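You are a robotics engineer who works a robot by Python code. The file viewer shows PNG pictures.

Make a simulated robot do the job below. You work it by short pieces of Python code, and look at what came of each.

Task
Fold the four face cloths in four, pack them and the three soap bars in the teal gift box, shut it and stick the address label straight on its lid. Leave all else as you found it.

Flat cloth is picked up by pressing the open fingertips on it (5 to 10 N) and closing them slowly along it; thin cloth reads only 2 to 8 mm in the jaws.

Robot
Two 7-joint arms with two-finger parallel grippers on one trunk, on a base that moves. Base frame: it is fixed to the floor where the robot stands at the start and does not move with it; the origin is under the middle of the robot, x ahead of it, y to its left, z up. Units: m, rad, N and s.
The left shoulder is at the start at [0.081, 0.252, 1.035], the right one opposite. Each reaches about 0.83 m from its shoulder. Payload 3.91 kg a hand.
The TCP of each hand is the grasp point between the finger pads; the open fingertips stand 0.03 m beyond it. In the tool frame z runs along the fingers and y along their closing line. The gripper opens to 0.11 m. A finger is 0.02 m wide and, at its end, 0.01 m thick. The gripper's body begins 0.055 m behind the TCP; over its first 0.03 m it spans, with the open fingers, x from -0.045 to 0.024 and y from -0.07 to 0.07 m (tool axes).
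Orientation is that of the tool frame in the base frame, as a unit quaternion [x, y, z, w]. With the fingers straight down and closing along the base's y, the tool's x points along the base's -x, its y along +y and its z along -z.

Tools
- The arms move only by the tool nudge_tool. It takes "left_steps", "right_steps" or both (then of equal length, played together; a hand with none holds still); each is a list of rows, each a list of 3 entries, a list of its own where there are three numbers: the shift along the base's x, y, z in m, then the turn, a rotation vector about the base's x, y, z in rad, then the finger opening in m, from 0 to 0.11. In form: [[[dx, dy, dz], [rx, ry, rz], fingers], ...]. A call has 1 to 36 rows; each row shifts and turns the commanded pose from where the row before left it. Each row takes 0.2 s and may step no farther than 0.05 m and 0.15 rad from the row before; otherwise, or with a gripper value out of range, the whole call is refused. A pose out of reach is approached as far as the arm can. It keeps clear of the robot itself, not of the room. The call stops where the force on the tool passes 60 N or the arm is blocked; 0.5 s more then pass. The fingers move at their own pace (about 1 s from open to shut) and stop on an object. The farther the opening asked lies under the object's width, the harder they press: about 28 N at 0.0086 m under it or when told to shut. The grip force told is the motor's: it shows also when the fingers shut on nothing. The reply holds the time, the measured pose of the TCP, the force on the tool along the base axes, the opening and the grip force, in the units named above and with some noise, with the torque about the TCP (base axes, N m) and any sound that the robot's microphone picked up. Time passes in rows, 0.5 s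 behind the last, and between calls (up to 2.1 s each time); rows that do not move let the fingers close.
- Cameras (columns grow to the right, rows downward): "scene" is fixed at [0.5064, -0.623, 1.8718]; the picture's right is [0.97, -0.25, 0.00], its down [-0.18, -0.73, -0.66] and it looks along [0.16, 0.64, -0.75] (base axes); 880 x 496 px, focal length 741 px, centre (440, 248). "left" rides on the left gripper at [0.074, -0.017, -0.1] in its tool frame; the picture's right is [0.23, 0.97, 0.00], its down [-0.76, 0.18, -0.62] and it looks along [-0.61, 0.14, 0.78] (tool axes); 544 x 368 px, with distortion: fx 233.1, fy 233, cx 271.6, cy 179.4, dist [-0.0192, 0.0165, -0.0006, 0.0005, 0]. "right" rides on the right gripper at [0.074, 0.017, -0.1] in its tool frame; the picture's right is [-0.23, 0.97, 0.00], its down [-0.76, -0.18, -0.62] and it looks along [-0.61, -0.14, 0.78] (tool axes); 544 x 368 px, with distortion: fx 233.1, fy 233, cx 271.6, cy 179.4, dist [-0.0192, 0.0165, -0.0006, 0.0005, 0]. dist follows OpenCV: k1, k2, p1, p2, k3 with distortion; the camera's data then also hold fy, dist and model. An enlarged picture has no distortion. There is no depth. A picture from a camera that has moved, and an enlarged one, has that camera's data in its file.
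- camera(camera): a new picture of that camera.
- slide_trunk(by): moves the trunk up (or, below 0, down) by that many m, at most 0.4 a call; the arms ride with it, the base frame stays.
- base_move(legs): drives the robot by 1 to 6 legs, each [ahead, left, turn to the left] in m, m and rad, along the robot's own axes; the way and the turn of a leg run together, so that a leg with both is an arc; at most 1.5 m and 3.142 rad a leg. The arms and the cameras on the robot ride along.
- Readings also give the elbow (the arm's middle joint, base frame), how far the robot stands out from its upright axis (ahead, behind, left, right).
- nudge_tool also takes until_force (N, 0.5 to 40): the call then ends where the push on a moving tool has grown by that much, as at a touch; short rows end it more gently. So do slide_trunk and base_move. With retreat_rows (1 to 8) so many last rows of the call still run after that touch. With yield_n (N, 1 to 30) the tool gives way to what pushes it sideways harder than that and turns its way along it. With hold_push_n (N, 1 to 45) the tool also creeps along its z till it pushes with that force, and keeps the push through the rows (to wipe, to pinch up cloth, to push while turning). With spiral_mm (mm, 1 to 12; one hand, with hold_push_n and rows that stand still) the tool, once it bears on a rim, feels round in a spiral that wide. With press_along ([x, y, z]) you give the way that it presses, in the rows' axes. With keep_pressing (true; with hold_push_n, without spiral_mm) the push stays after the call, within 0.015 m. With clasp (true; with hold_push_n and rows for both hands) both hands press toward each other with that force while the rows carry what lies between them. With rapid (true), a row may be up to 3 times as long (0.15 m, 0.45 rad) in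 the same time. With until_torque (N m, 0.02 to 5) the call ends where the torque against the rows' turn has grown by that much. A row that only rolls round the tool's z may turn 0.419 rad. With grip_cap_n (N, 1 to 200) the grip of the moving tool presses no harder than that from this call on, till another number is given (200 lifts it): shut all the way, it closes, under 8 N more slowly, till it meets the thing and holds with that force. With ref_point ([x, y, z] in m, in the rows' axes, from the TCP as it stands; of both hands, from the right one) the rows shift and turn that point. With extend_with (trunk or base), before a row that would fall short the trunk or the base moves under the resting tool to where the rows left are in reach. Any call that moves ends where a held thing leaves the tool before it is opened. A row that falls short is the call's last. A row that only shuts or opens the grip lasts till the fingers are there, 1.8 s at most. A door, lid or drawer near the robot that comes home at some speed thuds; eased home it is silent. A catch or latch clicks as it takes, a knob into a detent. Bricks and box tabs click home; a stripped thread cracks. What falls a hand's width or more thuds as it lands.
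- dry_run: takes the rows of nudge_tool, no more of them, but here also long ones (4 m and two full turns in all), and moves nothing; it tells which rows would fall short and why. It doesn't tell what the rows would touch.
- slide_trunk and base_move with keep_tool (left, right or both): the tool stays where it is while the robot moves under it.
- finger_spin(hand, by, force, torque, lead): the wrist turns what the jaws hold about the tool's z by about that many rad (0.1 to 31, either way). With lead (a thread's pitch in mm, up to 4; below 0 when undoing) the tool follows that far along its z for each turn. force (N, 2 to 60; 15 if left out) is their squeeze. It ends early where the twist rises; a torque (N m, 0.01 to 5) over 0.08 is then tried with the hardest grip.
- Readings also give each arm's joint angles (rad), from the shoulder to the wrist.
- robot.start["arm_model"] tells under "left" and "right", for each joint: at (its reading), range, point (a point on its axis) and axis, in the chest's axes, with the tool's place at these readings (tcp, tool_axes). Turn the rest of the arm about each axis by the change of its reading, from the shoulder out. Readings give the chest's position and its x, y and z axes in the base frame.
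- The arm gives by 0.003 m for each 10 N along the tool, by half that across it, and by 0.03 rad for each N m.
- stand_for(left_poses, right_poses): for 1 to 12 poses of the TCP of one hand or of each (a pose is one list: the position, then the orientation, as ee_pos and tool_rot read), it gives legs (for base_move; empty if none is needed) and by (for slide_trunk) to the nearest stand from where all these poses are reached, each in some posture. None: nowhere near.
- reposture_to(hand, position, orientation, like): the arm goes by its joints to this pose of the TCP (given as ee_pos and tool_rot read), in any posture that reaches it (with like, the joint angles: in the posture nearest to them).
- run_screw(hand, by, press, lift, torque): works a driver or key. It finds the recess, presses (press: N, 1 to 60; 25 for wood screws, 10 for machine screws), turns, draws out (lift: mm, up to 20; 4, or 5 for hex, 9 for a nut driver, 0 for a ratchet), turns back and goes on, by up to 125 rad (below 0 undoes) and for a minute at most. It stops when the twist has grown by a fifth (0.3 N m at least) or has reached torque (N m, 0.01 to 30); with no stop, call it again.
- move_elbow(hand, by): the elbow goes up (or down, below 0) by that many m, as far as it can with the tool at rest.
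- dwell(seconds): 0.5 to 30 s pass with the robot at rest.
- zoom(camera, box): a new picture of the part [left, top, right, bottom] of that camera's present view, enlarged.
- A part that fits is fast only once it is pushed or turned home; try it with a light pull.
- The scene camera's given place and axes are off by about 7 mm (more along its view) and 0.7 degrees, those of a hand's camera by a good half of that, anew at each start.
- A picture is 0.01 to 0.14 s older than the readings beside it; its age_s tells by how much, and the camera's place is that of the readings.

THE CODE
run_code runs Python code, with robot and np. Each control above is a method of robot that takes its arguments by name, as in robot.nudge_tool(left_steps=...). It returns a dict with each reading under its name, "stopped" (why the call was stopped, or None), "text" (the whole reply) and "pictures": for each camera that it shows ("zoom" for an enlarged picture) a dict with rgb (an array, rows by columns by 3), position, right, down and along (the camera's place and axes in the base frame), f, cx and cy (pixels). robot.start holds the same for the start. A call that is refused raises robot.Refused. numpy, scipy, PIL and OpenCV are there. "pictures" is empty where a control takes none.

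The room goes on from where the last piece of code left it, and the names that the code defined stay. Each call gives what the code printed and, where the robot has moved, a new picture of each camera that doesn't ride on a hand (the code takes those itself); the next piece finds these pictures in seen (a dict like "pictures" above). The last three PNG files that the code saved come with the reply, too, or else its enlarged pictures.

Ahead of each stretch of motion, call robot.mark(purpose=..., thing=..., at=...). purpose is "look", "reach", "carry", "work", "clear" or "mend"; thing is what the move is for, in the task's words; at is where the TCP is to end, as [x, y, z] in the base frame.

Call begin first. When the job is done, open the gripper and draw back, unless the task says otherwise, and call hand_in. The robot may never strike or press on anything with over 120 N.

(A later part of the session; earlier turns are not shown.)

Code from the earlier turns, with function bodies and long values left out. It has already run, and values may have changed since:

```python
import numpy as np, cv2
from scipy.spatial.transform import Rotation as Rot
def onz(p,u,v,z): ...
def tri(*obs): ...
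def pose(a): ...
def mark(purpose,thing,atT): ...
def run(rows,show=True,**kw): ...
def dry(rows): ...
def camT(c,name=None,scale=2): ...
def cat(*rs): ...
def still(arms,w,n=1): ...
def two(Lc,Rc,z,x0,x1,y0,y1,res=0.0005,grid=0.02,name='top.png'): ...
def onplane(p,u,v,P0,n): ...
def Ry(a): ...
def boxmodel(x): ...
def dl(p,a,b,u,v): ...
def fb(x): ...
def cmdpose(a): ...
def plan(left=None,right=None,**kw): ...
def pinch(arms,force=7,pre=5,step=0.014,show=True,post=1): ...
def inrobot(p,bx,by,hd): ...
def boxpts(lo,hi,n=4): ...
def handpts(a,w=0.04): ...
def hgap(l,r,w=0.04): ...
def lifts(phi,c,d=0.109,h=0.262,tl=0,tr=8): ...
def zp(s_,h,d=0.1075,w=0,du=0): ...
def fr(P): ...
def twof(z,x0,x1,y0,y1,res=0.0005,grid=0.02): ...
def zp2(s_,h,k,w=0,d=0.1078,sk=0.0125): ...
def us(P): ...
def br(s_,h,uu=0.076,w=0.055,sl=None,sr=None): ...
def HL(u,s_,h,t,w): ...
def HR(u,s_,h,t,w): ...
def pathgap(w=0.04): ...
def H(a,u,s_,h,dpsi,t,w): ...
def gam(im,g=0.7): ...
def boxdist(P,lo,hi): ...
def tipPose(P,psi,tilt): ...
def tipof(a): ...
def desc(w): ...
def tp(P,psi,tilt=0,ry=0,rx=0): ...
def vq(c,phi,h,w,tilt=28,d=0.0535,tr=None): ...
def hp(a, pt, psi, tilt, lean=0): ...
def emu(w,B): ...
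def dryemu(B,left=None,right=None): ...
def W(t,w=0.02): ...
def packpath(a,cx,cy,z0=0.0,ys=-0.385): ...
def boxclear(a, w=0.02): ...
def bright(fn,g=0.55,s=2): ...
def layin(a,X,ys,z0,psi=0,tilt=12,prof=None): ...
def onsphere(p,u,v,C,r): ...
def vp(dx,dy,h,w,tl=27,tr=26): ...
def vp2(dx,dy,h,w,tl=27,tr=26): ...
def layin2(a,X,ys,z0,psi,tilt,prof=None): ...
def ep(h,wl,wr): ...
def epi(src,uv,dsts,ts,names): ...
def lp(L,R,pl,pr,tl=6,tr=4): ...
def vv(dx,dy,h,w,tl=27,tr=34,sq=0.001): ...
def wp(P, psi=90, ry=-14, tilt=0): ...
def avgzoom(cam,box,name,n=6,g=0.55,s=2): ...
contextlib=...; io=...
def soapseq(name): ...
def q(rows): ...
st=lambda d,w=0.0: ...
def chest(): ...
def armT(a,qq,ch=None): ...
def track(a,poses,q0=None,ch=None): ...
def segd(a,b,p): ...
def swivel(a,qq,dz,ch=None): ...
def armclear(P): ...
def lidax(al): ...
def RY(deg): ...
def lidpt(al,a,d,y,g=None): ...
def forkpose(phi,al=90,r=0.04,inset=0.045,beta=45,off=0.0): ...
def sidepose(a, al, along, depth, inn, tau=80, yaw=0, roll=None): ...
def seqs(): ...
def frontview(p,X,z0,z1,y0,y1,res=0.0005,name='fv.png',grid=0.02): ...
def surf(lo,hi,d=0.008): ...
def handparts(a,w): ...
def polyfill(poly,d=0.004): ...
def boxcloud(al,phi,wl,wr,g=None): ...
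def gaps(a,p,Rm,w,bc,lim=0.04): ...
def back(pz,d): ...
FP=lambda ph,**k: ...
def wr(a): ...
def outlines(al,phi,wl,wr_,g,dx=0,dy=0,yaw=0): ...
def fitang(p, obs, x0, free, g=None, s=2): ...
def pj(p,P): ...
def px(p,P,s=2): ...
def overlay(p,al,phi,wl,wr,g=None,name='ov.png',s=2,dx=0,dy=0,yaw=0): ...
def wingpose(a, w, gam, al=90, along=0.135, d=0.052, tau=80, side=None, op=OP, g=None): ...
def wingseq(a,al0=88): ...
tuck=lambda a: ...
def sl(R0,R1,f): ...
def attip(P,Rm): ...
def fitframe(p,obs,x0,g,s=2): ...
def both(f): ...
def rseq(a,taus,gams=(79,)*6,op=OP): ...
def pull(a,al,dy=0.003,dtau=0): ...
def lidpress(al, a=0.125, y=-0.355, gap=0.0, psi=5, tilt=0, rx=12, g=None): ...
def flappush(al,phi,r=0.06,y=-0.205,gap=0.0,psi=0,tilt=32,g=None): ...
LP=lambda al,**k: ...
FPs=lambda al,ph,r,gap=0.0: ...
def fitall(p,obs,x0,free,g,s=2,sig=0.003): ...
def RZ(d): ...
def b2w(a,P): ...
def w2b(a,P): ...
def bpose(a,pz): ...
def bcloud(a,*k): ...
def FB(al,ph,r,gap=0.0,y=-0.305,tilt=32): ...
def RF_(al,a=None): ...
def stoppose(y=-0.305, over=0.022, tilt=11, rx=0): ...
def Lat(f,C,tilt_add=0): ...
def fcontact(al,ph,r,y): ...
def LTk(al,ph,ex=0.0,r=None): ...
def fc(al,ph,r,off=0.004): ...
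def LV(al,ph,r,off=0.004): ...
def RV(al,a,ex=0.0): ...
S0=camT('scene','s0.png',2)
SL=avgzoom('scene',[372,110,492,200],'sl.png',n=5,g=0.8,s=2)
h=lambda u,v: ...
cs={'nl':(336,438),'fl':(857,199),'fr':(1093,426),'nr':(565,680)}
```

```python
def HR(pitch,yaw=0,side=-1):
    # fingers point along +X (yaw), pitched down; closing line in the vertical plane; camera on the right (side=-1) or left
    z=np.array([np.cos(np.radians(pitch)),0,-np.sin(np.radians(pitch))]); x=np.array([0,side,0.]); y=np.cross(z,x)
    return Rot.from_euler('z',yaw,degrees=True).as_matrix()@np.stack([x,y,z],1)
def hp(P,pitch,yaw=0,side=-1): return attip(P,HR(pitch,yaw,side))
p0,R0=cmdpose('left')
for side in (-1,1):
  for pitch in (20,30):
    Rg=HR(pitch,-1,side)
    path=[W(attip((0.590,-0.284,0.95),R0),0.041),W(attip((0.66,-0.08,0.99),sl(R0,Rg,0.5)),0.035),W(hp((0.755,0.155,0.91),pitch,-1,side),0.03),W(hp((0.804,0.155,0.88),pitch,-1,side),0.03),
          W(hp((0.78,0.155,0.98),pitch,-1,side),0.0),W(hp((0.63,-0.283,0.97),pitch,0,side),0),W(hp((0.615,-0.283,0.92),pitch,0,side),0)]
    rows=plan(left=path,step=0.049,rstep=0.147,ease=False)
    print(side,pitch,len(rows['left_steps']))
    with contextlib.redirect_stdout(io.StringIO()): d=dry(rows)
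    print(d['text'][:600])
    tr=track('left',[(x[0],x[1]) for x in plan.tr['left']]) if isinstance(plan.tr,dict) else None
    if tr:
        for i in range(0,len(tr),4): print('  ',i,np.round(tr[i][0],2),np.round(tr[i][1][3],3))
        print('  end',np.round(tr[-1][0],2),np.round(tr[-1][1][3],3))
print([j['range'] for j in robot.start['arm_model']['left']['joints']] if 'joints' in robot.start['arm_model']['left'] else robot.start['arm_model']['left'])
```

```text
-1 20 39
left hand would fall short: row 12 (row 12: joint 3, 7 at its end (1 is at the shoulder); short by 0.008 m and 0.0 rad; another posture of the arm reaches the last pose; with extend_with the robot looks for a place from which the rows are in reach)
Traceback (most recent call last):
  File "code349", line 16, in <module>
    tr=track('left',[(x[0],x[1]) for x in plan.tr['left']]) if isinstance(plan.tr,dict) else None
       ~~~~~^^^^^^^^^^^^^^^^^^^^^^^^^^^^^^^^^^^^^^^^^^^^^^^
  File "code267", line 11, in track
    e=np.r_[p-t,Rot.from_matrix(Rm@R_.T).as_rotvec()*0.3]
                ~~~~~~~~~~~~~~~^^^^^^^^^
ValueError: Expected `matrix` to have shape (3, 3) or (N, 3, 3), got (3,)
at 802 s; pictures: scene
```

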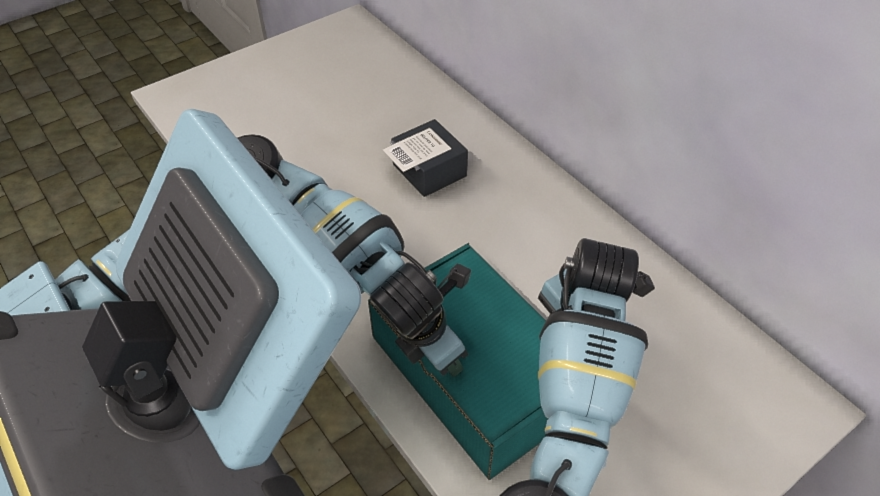

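```python
def dq(rows):
    with contextlib.redirect_stdout(io.StringIO()): d=dry(rows)
    return d['text']
for side in (-1,1):
  for pitch in (20,35):
    Rg=HR(pitch,-1,side)
    path=[W(attip((0.590,-0.284,0.95),R0),0.041),W(attip((0.66,-0.08,0.99),sl(R0,Rg,0.5)),0.035),W(hp((0.755,0.155,0.91),pitch,-1,side),0.03),W(hp((0.804,0.155,0.88),pitch,-1,side),0.03),
          W(hp((0.78,0.155,0.98),pitch,-1,side),0.0),W(hp((0.63,-0.283,0.97),pitch,0,side),0),W(hp((0.615,-0.283,0.92),pitch,0,side),0)]
    rows=plan(left=path,step=0.049,rstep=0.147,ease=False)
    print(side,pitch,len(rows['left_steps']),dq(rows)[:500])
    pp,rr=plan.tr['left']; tr=track('left',list(zip(pp,rr)))
    for i in list(range(0,len(tr),4))+[len(tr)-1]: print('  ',i,np.round(pp[i],2),np.round(tr[i][0],2),np.round(tr[i][1][3],2))
```

```text
-1 20 39 left hand would fall short: row 12 (row 12: joint 3, 7 at its end (1 is at the shoulder); short by 0.008 m and 0.0 rad; another posture of the arm reaches the last pose; with extend_with the robot looks for a place from which the rows are in reach)
   0 [ 0.58 -0.28  0.94] [ 2.43  0.17 -1.63  1.68  1.52 -1.51 -1.64] [0.47 0.02 1.13]
   4 [ 0.59 -0.25  1.  ] [ 2.56  0.22 -1.63  1.72  1.51 -1.61 -1.89] [0.45 0.03 1.16]
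   8 [ 0.62 -0.14  1.01] [ 2.62  0.5  -1.74  1.93  1.3  -1.57 -2.28] [0.42 0.12 1.17]
   12 [ 0.65 -0.02  1.  ] [ 2.65  0.83 -1.89  2.09  0.97 -1.37 -2.71] [0.37 0.22 1.15]
   16 [0.69 0.11 0.96] [ 2.59  1.2  -2.06  2.03  0.59 -0.89 -3.16] [0.28 0.29 1.09]
   20 [0.77 0.16 0.9 ] [ 2.34  1.1  -2.06  1.65  0.2  -0.47 -3.11] [0.32 0.28 1.06]
   24 [0.75 0.15 0.99] [ 2.7   1.14 -2.22  1.76  0.58 -0.52 -3.4 ] [0.29 0.28 1.11]
   28 [0.71 0.05 0.99] [ 2.66  1.06 -2.13  2.04  0.45 -0.85 -3.17] [0.32 0.27 1.11]
   32 [ 0.66 -0.13  0.99] [ 2.58  0.59 -2.    2.15  0.5  -1.34 -2.87] [0.42 0.15 1.15]
   36 [ 0.62 -0.27  0.98] [ 2.53  0.18 -1.88  2.03  0.63 -1.6  -2.74] [0.46 0.02 1.15]
   39 [ 0.59 -0.28  0.93] [ 2.45  0.08 -1.95  2.06  0.56 -1.7  -2.62] [ 0.47 -0.01  1.12]
-1 35 38 left hand would fall short: row 7, 8, 9, 10, 11, 12, 13, 14, 15 (row 7: joint 1, 7 at its end (1 is at the shoulder); short by 0.03 m and 0.087 rad; another posture of the arm reaches the last pose; with extend_with the robot looks for a place from which the rows are in reach)
   0 [ 0.58 -0.28  0.94] [ 2.43  0.17 -1.63  1.68  1.52 -1.51 -1.64] [0.47 0.02 1.13]
   4 [ 0.59 -0.25  1.  ] [ 2.55  0.24 -1.61  1.71  1.53 -1.6  -1.94] [0.45 0.04 1.16]
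   8 [ 0.63 -0.13  1.01] [ 2.59  0.55 -1.69  1.88  1.37 -1.55 -2.43] [0.42 0.14 1.16]
   12 [0.66 0.   1.  ] [ 2.59  0.89 -1.79  1.98  1.14 -1.34 -2.99] [0.36 0.23 1.13]
   16 [0.7  0.13 0.95] [ 2.5   1.19 -1.9   1.86  0.99 -0.9  -3.62] [0.29 0.29 1.08]
   20 [0.78 0.16 0.9 ] [ 2.37  1.04 -1.96  1.52  1.   -0.57 -3.85] [0.34 0.26 1.07]
   24 [0.74 0.14 1.  ] [ 2.58  1.11 -1.93  1.68  1.14 -0.78 -3.93] [0.31 0.28 1.1 ]
   28 [0.7  0.01 1.  ] [ 2.58  0.96 -1.89  1.97  0.91 -1.04 -3.47] [0.35 0.25 1.12]
   32 [ 0.65 -0.18  0.99] [ 2.56  0.49 -1.82  2.01  0.89 -1.36 -3.06] [0.43 0.12 1.15]
   36 [ 0.61 -0.28  0.99] [ 2.55  0.18 -1.76  1.93  0.94 -1.52 -2.89] [0.46 0.02 1.16]
   38 [ 0.59 -0.28  0.94] [ 2.48  0.15 -1.83  2.    0.85 -1.55 -2.77] [0.47 0.01 1.14]
1 20 39 every row is in reach
   0 [ 0.58 -0.28  0.94] [ 2.43  0.17 -1.63  1.68  1.52 -1.51 -1.64] [0.47 0.02 1.13]
   4 [ 0.59 -0.25  1.  ] [ 2.5   0.34 -1.56  1.81  1.48 -1.47 -1.44] [0.45 0.07 1.15]
   8 [ 0.62 -0.13  1.01] [ 2.46  0.74 -1.55  2.02  1.29 -1.32 -1.25] [0.4  0.19 1.12]
   12 [ 0.66 -0.01  1.  ] [ 2.35  1.07 -1.53  2.09  1.08 -1.09 -1.11] [0.33 0.27 1.07]
   16 [0.69 0.12 0.96] [ 2.15  1.31 -1.54  1.97  0.8  -0.71 -0.85] [0.26 0.3  1.04]
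   20 [0.77 0.16 0.89] [ 1.93  1.13 -1.5   1.64  0.37 -0.52 -0.36] [0.31 0.28 1.  ]
   24 [0.75 0.15 0.99] [ 2.17  1.21 -1.54  1.76  0.68 -0.65 -0.58] [0.29 0.29 1.04]
   28 [0.71 0.05 0.99] [ 2.15  1.12 -1.5   2.04  0.48 -0.98 -0.32] [0.32 0.28 1.04]
   32 [ 0.66 -0.13  0.99] [ 2.15  0.66 -1.51  2.15  0.37 -1.51 -0.07] [0.43 0.17 1.04]
   36 [ 0.62 -0.27  0.98] [ 2.15  0.23 -1.53  2.03  0.36 -1.8   0.04] [0.48 0.04 1.04]
   39 [ 0.59 -0.28  0.93] [ 2.07  0.17 -1.63  2.06  0.26 -1.87  0.14] [0.48 0.02 1.01]
1 35 38 every row is in reach
   0 [ 0.58 -0.28  0.94] [ 2.43  0.17 -1.63  1.68  1.52 -1.51 -1.64] [0.47 0.02 1.13]
   4 [ 0.59 -0.24  1.  ] [ 2.5   0.33 -1.56  1.78  1.52 -1.5  -1.44] [0.45 0.07 1.15]
   8 [ 0.63 -0.12  1.01] [ 2.48  0.71 -1.55  1.94  1.39 -1.38 -1.28] [0.4  0.19 1.12]
   12 [0.66 0.01 1.  ] [ 2.39  1.04 -1.54  1.97  1.24 -1.19 -1.16] [0.34 0.26 1.08]
   16 [0.7  0.14 0.95] [ 2.23  1.23 -1.56  1.83  1.08 -0.88 -1.  ] [0.28 0.29 1.05]
   20 [0.78 0.16 0.91] [ 2.12  1.06 -1.58  1.52  0.97 -0.69 -0.84] [0.33 0.27 1.03]
   24 [0.74 0.14 1.  ] [ 2.28  1.14 -1.54  1.69  1.08 -0.91 -0.87] [0.31 0.28 1.06]
   28 [0.7  0.01 1.  ] [ 2.3   0.97 -1.54  1.98  0.86 -1.18 -0.44] [0.36 0.25 1.07]
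   32 [ 0.65 -0.18  0.99] [ 2.31  0.51 -1.54  2.01  0.78 -1.53 -0.07] [0.45 0.13 1.09]
   36 [ 0.61 -0.28  0.99] [ 2.32  0.2  -1.54  1.93  0.79 -1.7   0.1 ] [0.47 0.03 1.09]
   38 [ 0.59 -0.28  0.94] [ 2.25  0.18 -1.63  2.    0.7  -1.72  0.2 ] [0.48 0.02 1.07]
at 802 s; pictures: scene
```

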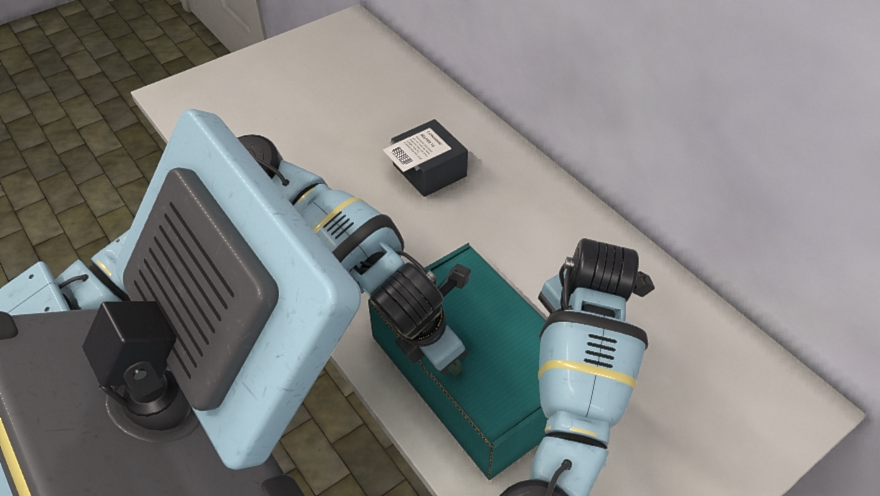

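```python
def handpts(p,Rm,w):
    P=[]
    for sy in (-1,1):
        for x in (-0.01,0.01):
            P+= [(x,sy*(w/2+0.01),0.03),(x,sy*w/2,0.03),(x,sy*(w/2+0.02),-0.02)]
        for x in (-0.047,0.024):
            P+= [(x,sy*0.07,-0.055),(x,sy*0.07,-0.085),(x,sy*0.07,-0.12)]
        P+=[(0.096,-0.017+sy*0.02,-0.085),(0.096,-0.017+sy*0.02,-0.125),(0.055,-0.017+sy*0.02,-0.085)]
    return np.array(P)@Rm.T+p
def boxd(P,lo,hi):
    d=np.maximum(np.maximum(np.array(lo)-P,P-np.array(hi)),0); return np.linalg.norm(d,axis=1).min()
Rg=HR(25,-1,1)
path=[W(attip((0.590,-0.282,0.945),R0),0.041),W(attip((0.635,-0.10,0.985),sl(R0,Rg,0.45)),0.038),W(attip((0.70,0.10,0.945),sl(R0,Rg,0.9)),0.036),W(hp((0.745,0.154,0.905),25,-1,1),0.036)]
rowsA=plan(left=path,step=0.04,rstep=0.12)
print(len(rowsA['left_steps']),q(rowsA))
pp,rr=plan.tr['left']
for i,(p,Rm) in enumerate(zip(pp,rr)):
    P=handpts(p,Rm,0.04)
    print(i,np.round(p+Rm@[0,0,0.03],3),'box %.3f'%boxd(P,(0.554,-0.443,0.8),(0.76,-0.123,0.912)),'disp %.3f'%boxd(P,(0.78,0.09,0.8),(0.93,0.22,0.882)),'table %.3f'%(P[:,2].min()-0.804))
```

```text
17 every row is in reach
0 [ 0.59  -0.284  0.912] box 0.000 disp 0.380 table 0.105
1 [ 0.59  -0.283  0.939] box 0.024 disp 0.388 table 0.132
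2 [ 0.592 -0.276  0.953] box 0.037 disp 0.386 table 0.145
3 [ 0.596 -0.258  0.963] box 0.043 disp 0.372 table 0.151
4 [ 0.603 -0.23   0.97 ] box 0.048 disp 0.348 table 0.156
5 [ 0.611 -0.197  0.976] box 0.052 disp 0.320 table 0.160
6 [ 0.619 -0.161  0.981] box 0.054 disp 0.289 table 0.162
7 [ 0.628 -0.126  0.984] box 0.056 disp 0.260 table 0.162
8 [ 0.636 -0.095  0.985] box 0.069 disp 0.235 table 0.162
9 [ 0.644 -0.066  0.984] box 0.085 disp 0.212 table 0.159
10 [ 0.652 -0.035  0.981] box 0.104 disp 0.189 table 0.154
11 [ 0.661 -0.004  0.976] box 0.125 disp 0.165 table 0.147
12 [0.671 0.027 0.968] box 0.150 disp 0.144 table 0.139
13 [0.682 0.058 0.959] box 0.170 disp 0.124 table 0.129
14 [0.694 0.087 0.95 ] box 0.186 disp 0.107 table 0.119
15 [0.709 0.115 0.937] box 0.205 disp 0.088 table 0.106
16 [0.732 0.141 0.916] box 0.223 disp 0.058 table 0.085
17 [0.745 0.154 0.905] box 0.232 disp 0.044 table 0.073
at 802 s; pictures: scene
```

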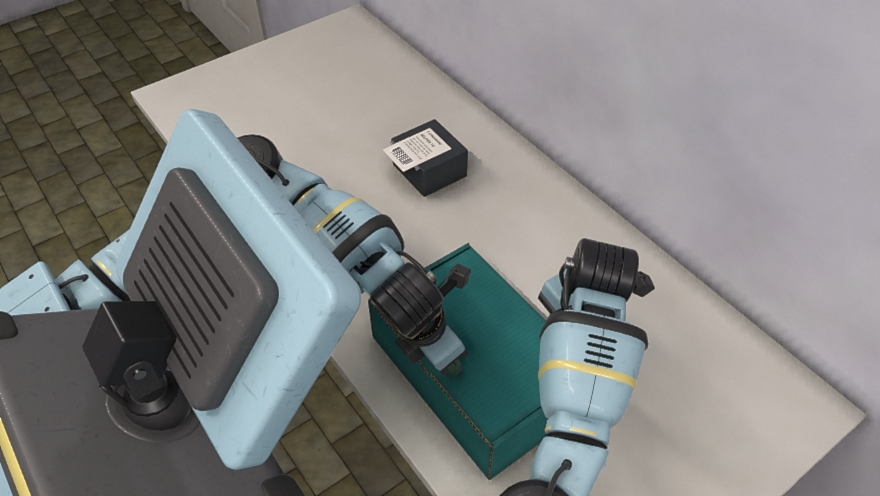

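```python
mark('reach','address label',hp((0.804,0.154,0.879),25,-1,1)[0])
r=run(rowsA,grip_cap_n=25)
print(tipof('left'),wr('left'))
L1=camT('left','l1.png',2)
S1=avgzoom('scene',[350,220,600,490],'s1.png',n=3,g=0.7,s=2)
```

```text
t=805.6 stopped=None
 l T=[0.718  0.1542 0.9171] z=[ 0.91 -0.01 -0.42] x=[ 0.02  1.   -0.  ] w=0.0354 g=0.1 F=[ 0.8 -0.4  0.3] elb=[0.27 0.3  1.02] q=[ 1.99  1.27 -1.5   1.85  0.58 -0.65 -0.5 ]
 r T=[ 0.7154 -0.3915  0.9863] z=[ 0.01  0.17 -0.99] x=[ 1.   -0.04  0.  ] w=0.0124 g=0.1 F=[-0.3 -0.1  0.9] elb=[ 0.47 -0.59  1.09] q=[ 2.28  0.32 -1.34  1.02 -1.48  1.74  0.77]
 | left joints allow a turn about the tool's z of: [2.967, -5.585]
[0.7452 0.1537 0.9045] (array([ 0.8, -0.4,  0.3]), array([0.  , 0.12, 0.04]))
at 806 s; pictures: scene, l1.png, s1.png
```

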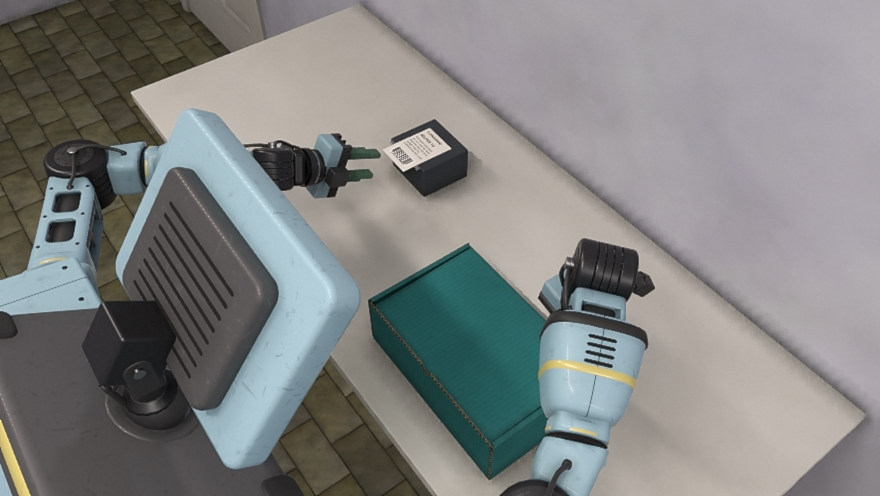

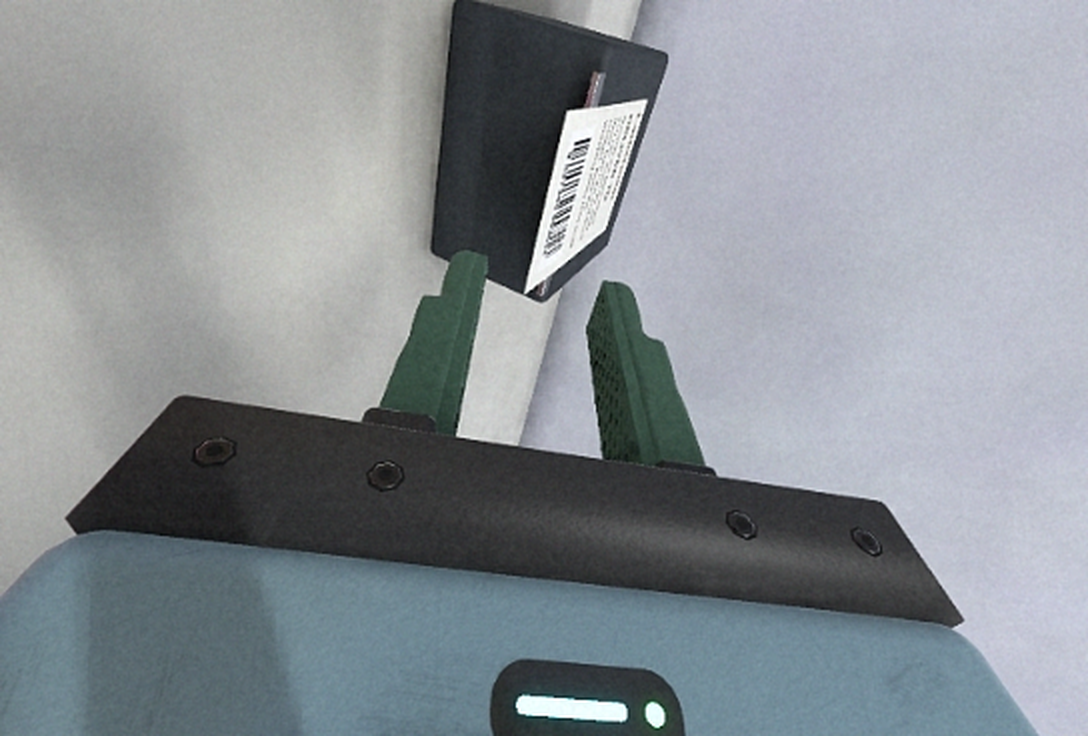

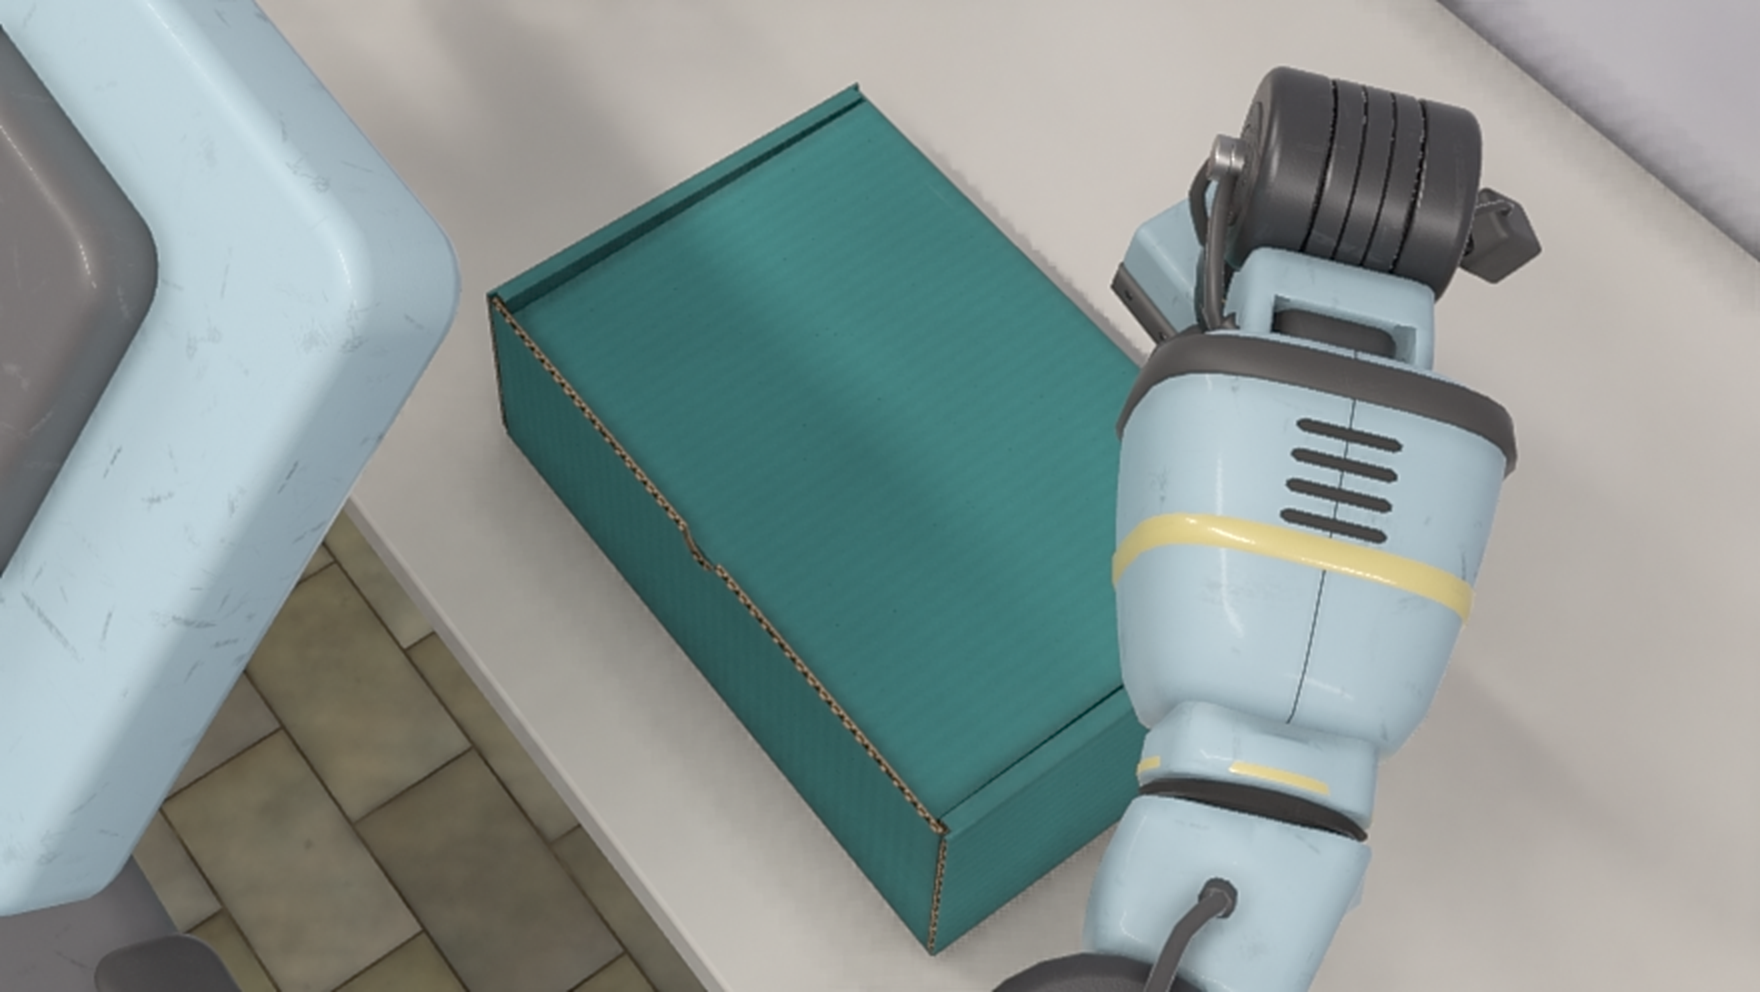

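```python
LZ=avgzoom('left',[190,0,400,170],'lz.png',n=5,g=1.0,s=2)
SZ=avgzoom('scene',[330,115,460,200],'sz.png',n=4,g=0.8,s=2)
print(LZ['rgb'].shape,SZ['rgb'].shape)
p,Rm=pose('left')
for sy in (-1,1):
    for x in (-0.01,0.01):
        P=p+Rm@[x,sy*0.0177,0.03]; print(sy,x,np.round(P,4),px(SZ,P),px(LZ,P))
```

```text
(371, 544, 3) (496, 880, 3)
-1 -0.01 [0.7376 0.1438 0.8884] [648.8913 672.8594] [297.8099 677.7654]
-1 0.01 [0.7379 0.1638 0.8884] [584.5378 604.3878] [318.5481 557.9614]
1 -0.01 [0.7525 0.1437 0.9206] [713.713  491.6599] [524.3975 722.0135]
1 0.01 [0.7528 0.1636 0.9205] [648.0142 423.6378] [563.1391 610.0569]
at 806 s; pictures: lz.png, sz.png
```

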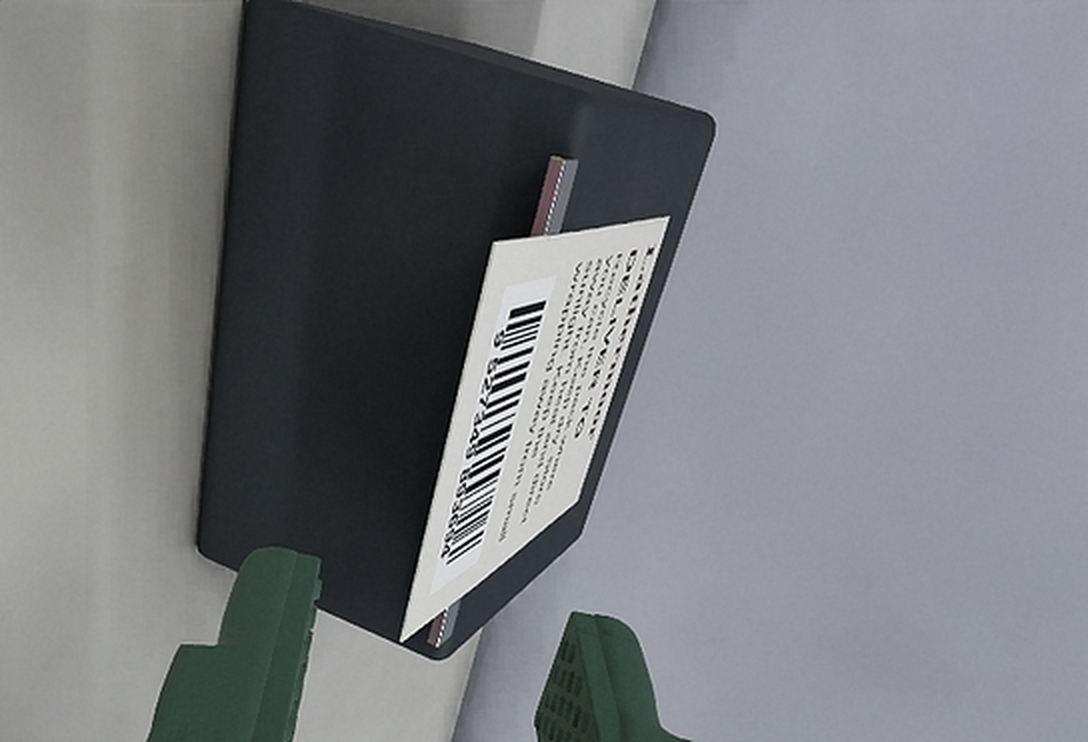

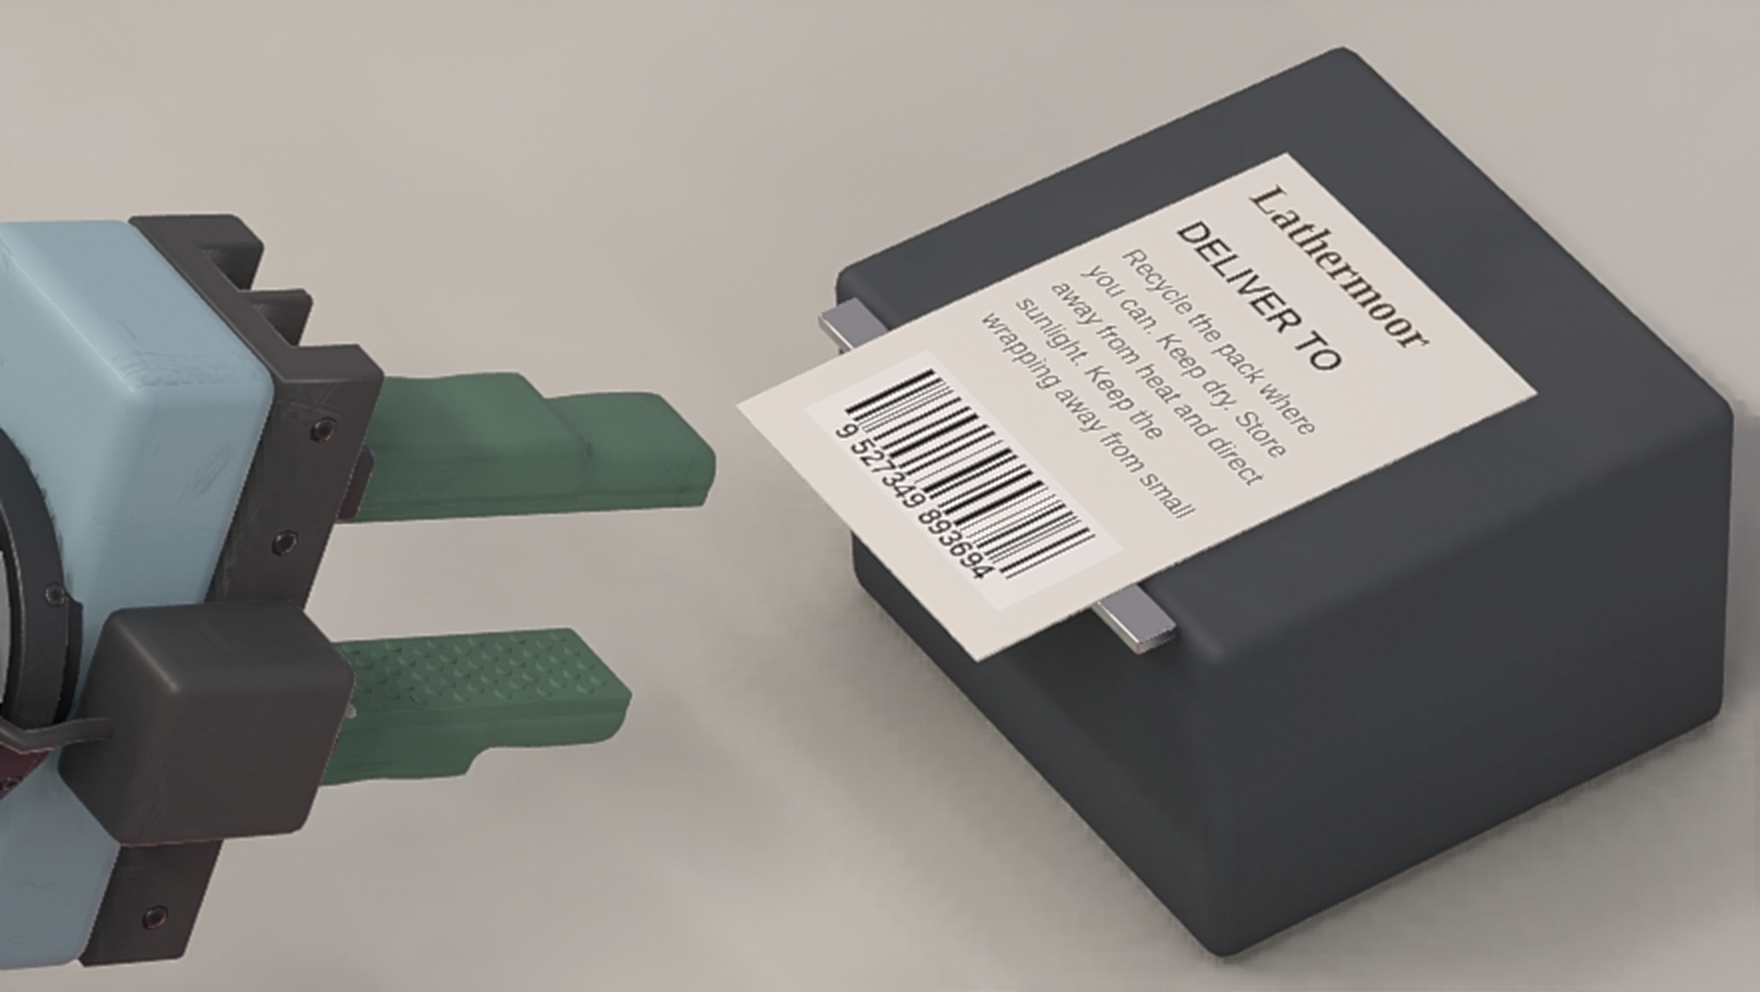

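```python
lz={'nl':(494,240),'fl':(670,215),'fr':(579,500),'nr':(401,642),'barL':(563,157),'barR':(438,644)}
sz={'nl':(736,405),'fl':(1287,152),'fr':(1537,392),'nr':(979,661),'barL':(819,317),'barR':(1138,645)}
C={}
for k in lz:
    X,e=tri((LZ,*h(*lz[k])),(SZ,*h(sz[k][0]+15,sz[k][1]-21))); C[k]=X; print(k,np.round(X,4),e)
print('L',np.linalg.norm(C['fl']-C['nl']),np.linalg.norm(C['fr']-C['nr']),'W',np.linalg.norm(C['fl']-C['fr']),np.linalg.norm(C['nl']-C['nr']))
print('near mid',(C['nl']+C['nr'])/2,'far mid',(C['fl']+C['fr'])/2,'bar mid',(C['barL']+C['barR'])/2)
```

```text
nl [0.7932 0.1983 0.8827] [0.0, 0.0]
fl [0.9066 0.1954 0.8845] [0.0005, 0.0005]
fr [0.9049 0.12   0.885 ] [0.0013, 0.0013]
nr [0.7915 0.1225 0.883 ] [0.0007, 0.0007]
barL [0.8175 0.2093 0.8825] [0.0003, 0.0003]
barR [0.8155 0.1107 0.8828] [0.0012, 0.0012]
L 0.11349024001414781 0.11341362051093479 W 0.07539387713475801 0.07582600428302796
near mid [0.7924 0.1604 0.8829] far mid [0.9058 0.1577 0.8848] bar mid [0.8165 0.16   0.8826]
at 806 s; pictures: none, as the robot has not moved
```

```python
PG=np.array([0.8090,0.160,0.8848])
path=[W(hp((0.778,0.159,0.890),18,-1.3,1),0.03),W(hp(PG,15,-1.3,1),0.024)]
rows=plan(left=path,step=0.02,rstep=0.08); print(len(rows['left_steps']),q(rows))
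pp,rr=plan.tr['left']
for p,Rm,rw in zip(pp[1:],rr[1:],rows['left_steps']): print(np.round(p+Rm@[0,-rw[2]/2,0.03],4),np.round(p+Rm@[0,rw[2]/2,0.03],4))
mark('reach','address label',hp(PG,15,-1.3,1)[0])
r=run(rows)
print(tipof('left'),wr('left'))
LZ=avgzoom('left',[190,30,400,200],'lz.png',n=3,g=1.0,s=2)
SZ=avgzoom('scene',[345,115,475,200],'sz.png',n=3,g=0.8,s=2)
```

```text
5 every row is in reach
[0.747  0.1558 0.8836] [0.7604 0.1556 0.9152]
[0.7632 0.1583 0.8778] [0.774  0.1581 0.9075]
[0.7798 0.1594 0.8747] [0.7884 0.1592 0.9022]
[0.797  0.16   0.8732] [0.804  0.1598 0.8978]
[0.8059 0.1601 0.8732] [0.8121 0.1599 0.8964]
t=807.2 stopped=None
 l T=[0.7807 0.1608 0.8929] z=[ 0.96 -0.03 -0.26] x=[ 0.03  1.   -0.  ] w=0.0230 g=0.1 F=[ 0.7 -0.4  0.2] elb=[0.31 0.28 0.99] q=[ 1.87  1.12 -1.46  1.59  0.19 -0.45 -0.22]
 r T=[ 0.7153 -0.3914  0.9863] z=[ 0.01  0.17 -0.99] x=[ 1.   -0.04  0.  ] w=0.0124 g=0.0 F=[-0.3  0.   1.1] elb=[ 0.47 -0.59  1.09] q=[ 2.29  0.32 -1.34  1.01 -1.48  1.74  0.77]
 | left joints allow a turn about the tool's z of: [3.84, -5.76]
[0.8096 0.16   0.885 ] (array([ 0.7, -0.4,  0.2]), array([-0.  ,  0.08,  0.03]))
at 807 s; pictures: scene, lz.png, sz.png
```

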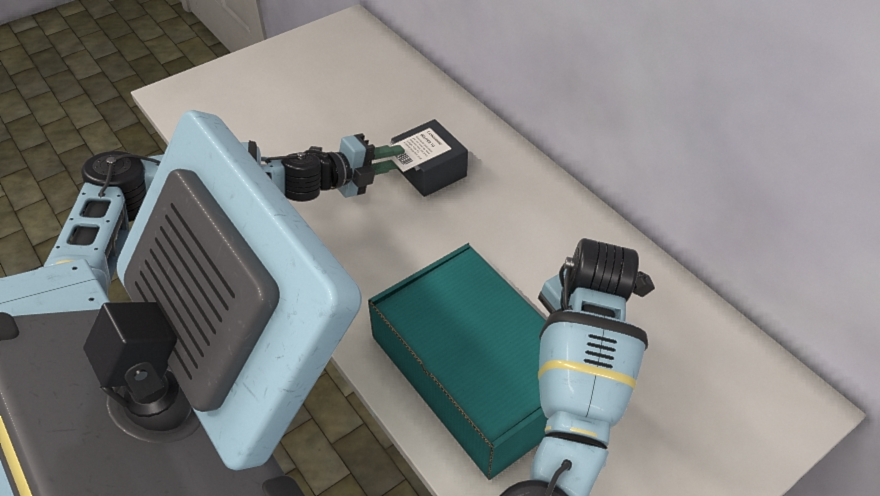

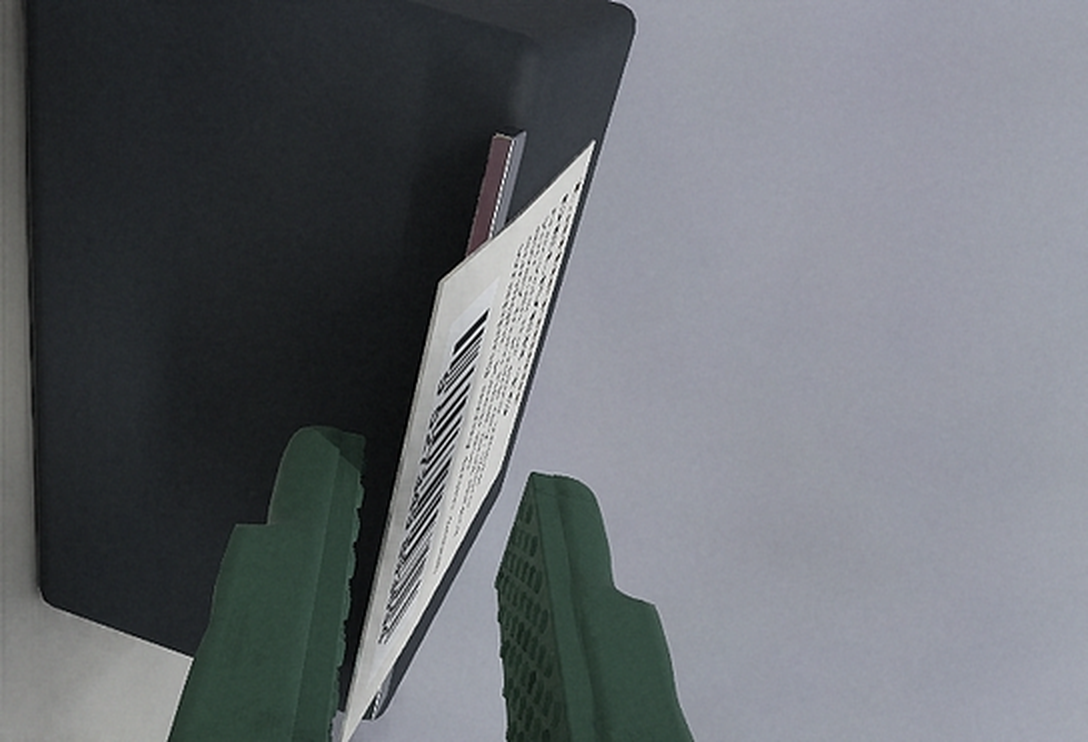

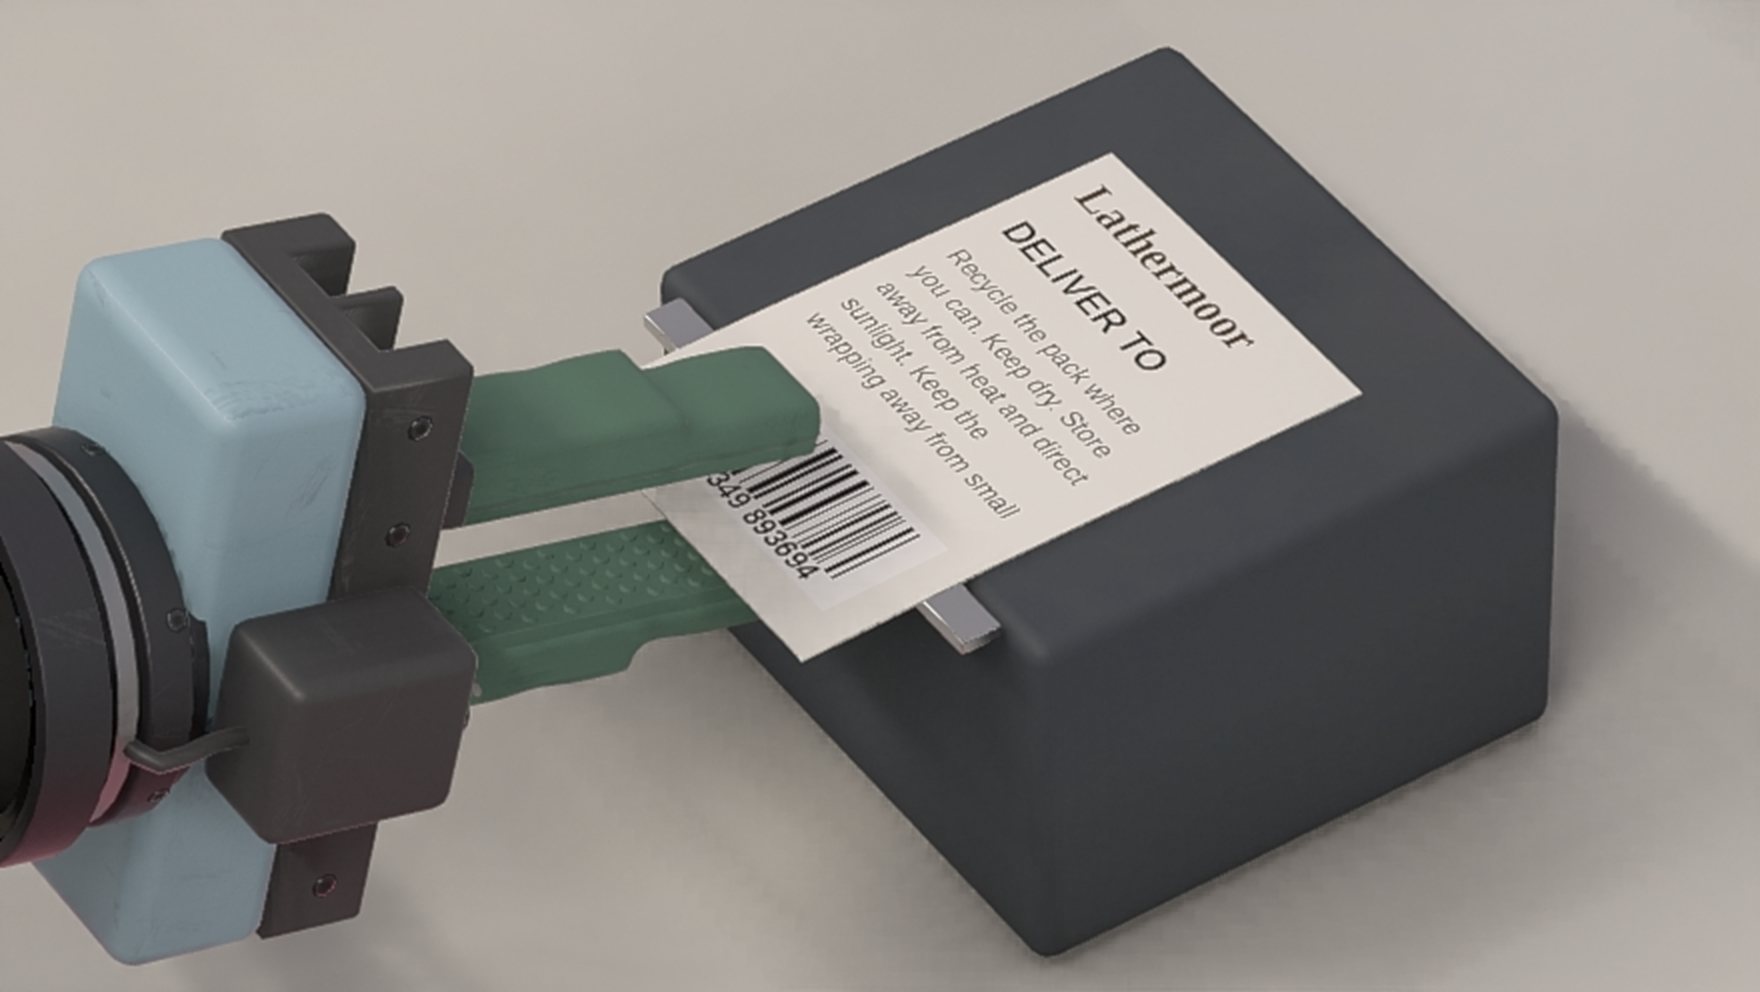

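```python
r=run(still(['left'],0.0,1),grip_cap_n=25)
print(tipof('left'),wr('left'))
LZ=avgzoom('left',[190,30,400,200],'lz.png',n=3,g=1.0,s=2)
SZ=avgzoom('scene',[345,115,475,200],'sz.png',n=3,g=0.8,s=2)
```

```text
t=808.2 stopped=None
 l T=[0.7801 0.1603 0.8963] z=[ 0.97 -0.02 -0.25] x=[ 0.02  1.   -0.  ] w=0.0003 g=14.4 F=[1.4 0.1 4.5] elb=[0.31 0.28 0.99] q=[ 1.87  1.12 -1.45  1.6   0.17 -0.47 -0.21]
 r T=[ 0.7152 -0.3915  0.9863] z=[ 0.01  0.17 -0.98] x=[ 1.   -0.04  0.  ] w=0.0124 g=0.1 F=[-0.2  0.1  1.1] elb=[ 0.47 -0.59  1.09] q=[ 2.29  0.32 -1.34  1.01 -1.48  1.74  0.77]
 | left joints allow a turn about the tool's z of: [3.84, -5.76]
[0.8091 0.1597 0.8887] (array([1.4, 0.1, 4.5]), array([-0.11, -0.15,  0.02]))
at 808 s; pictures: scene, lz.png, sz.png
```

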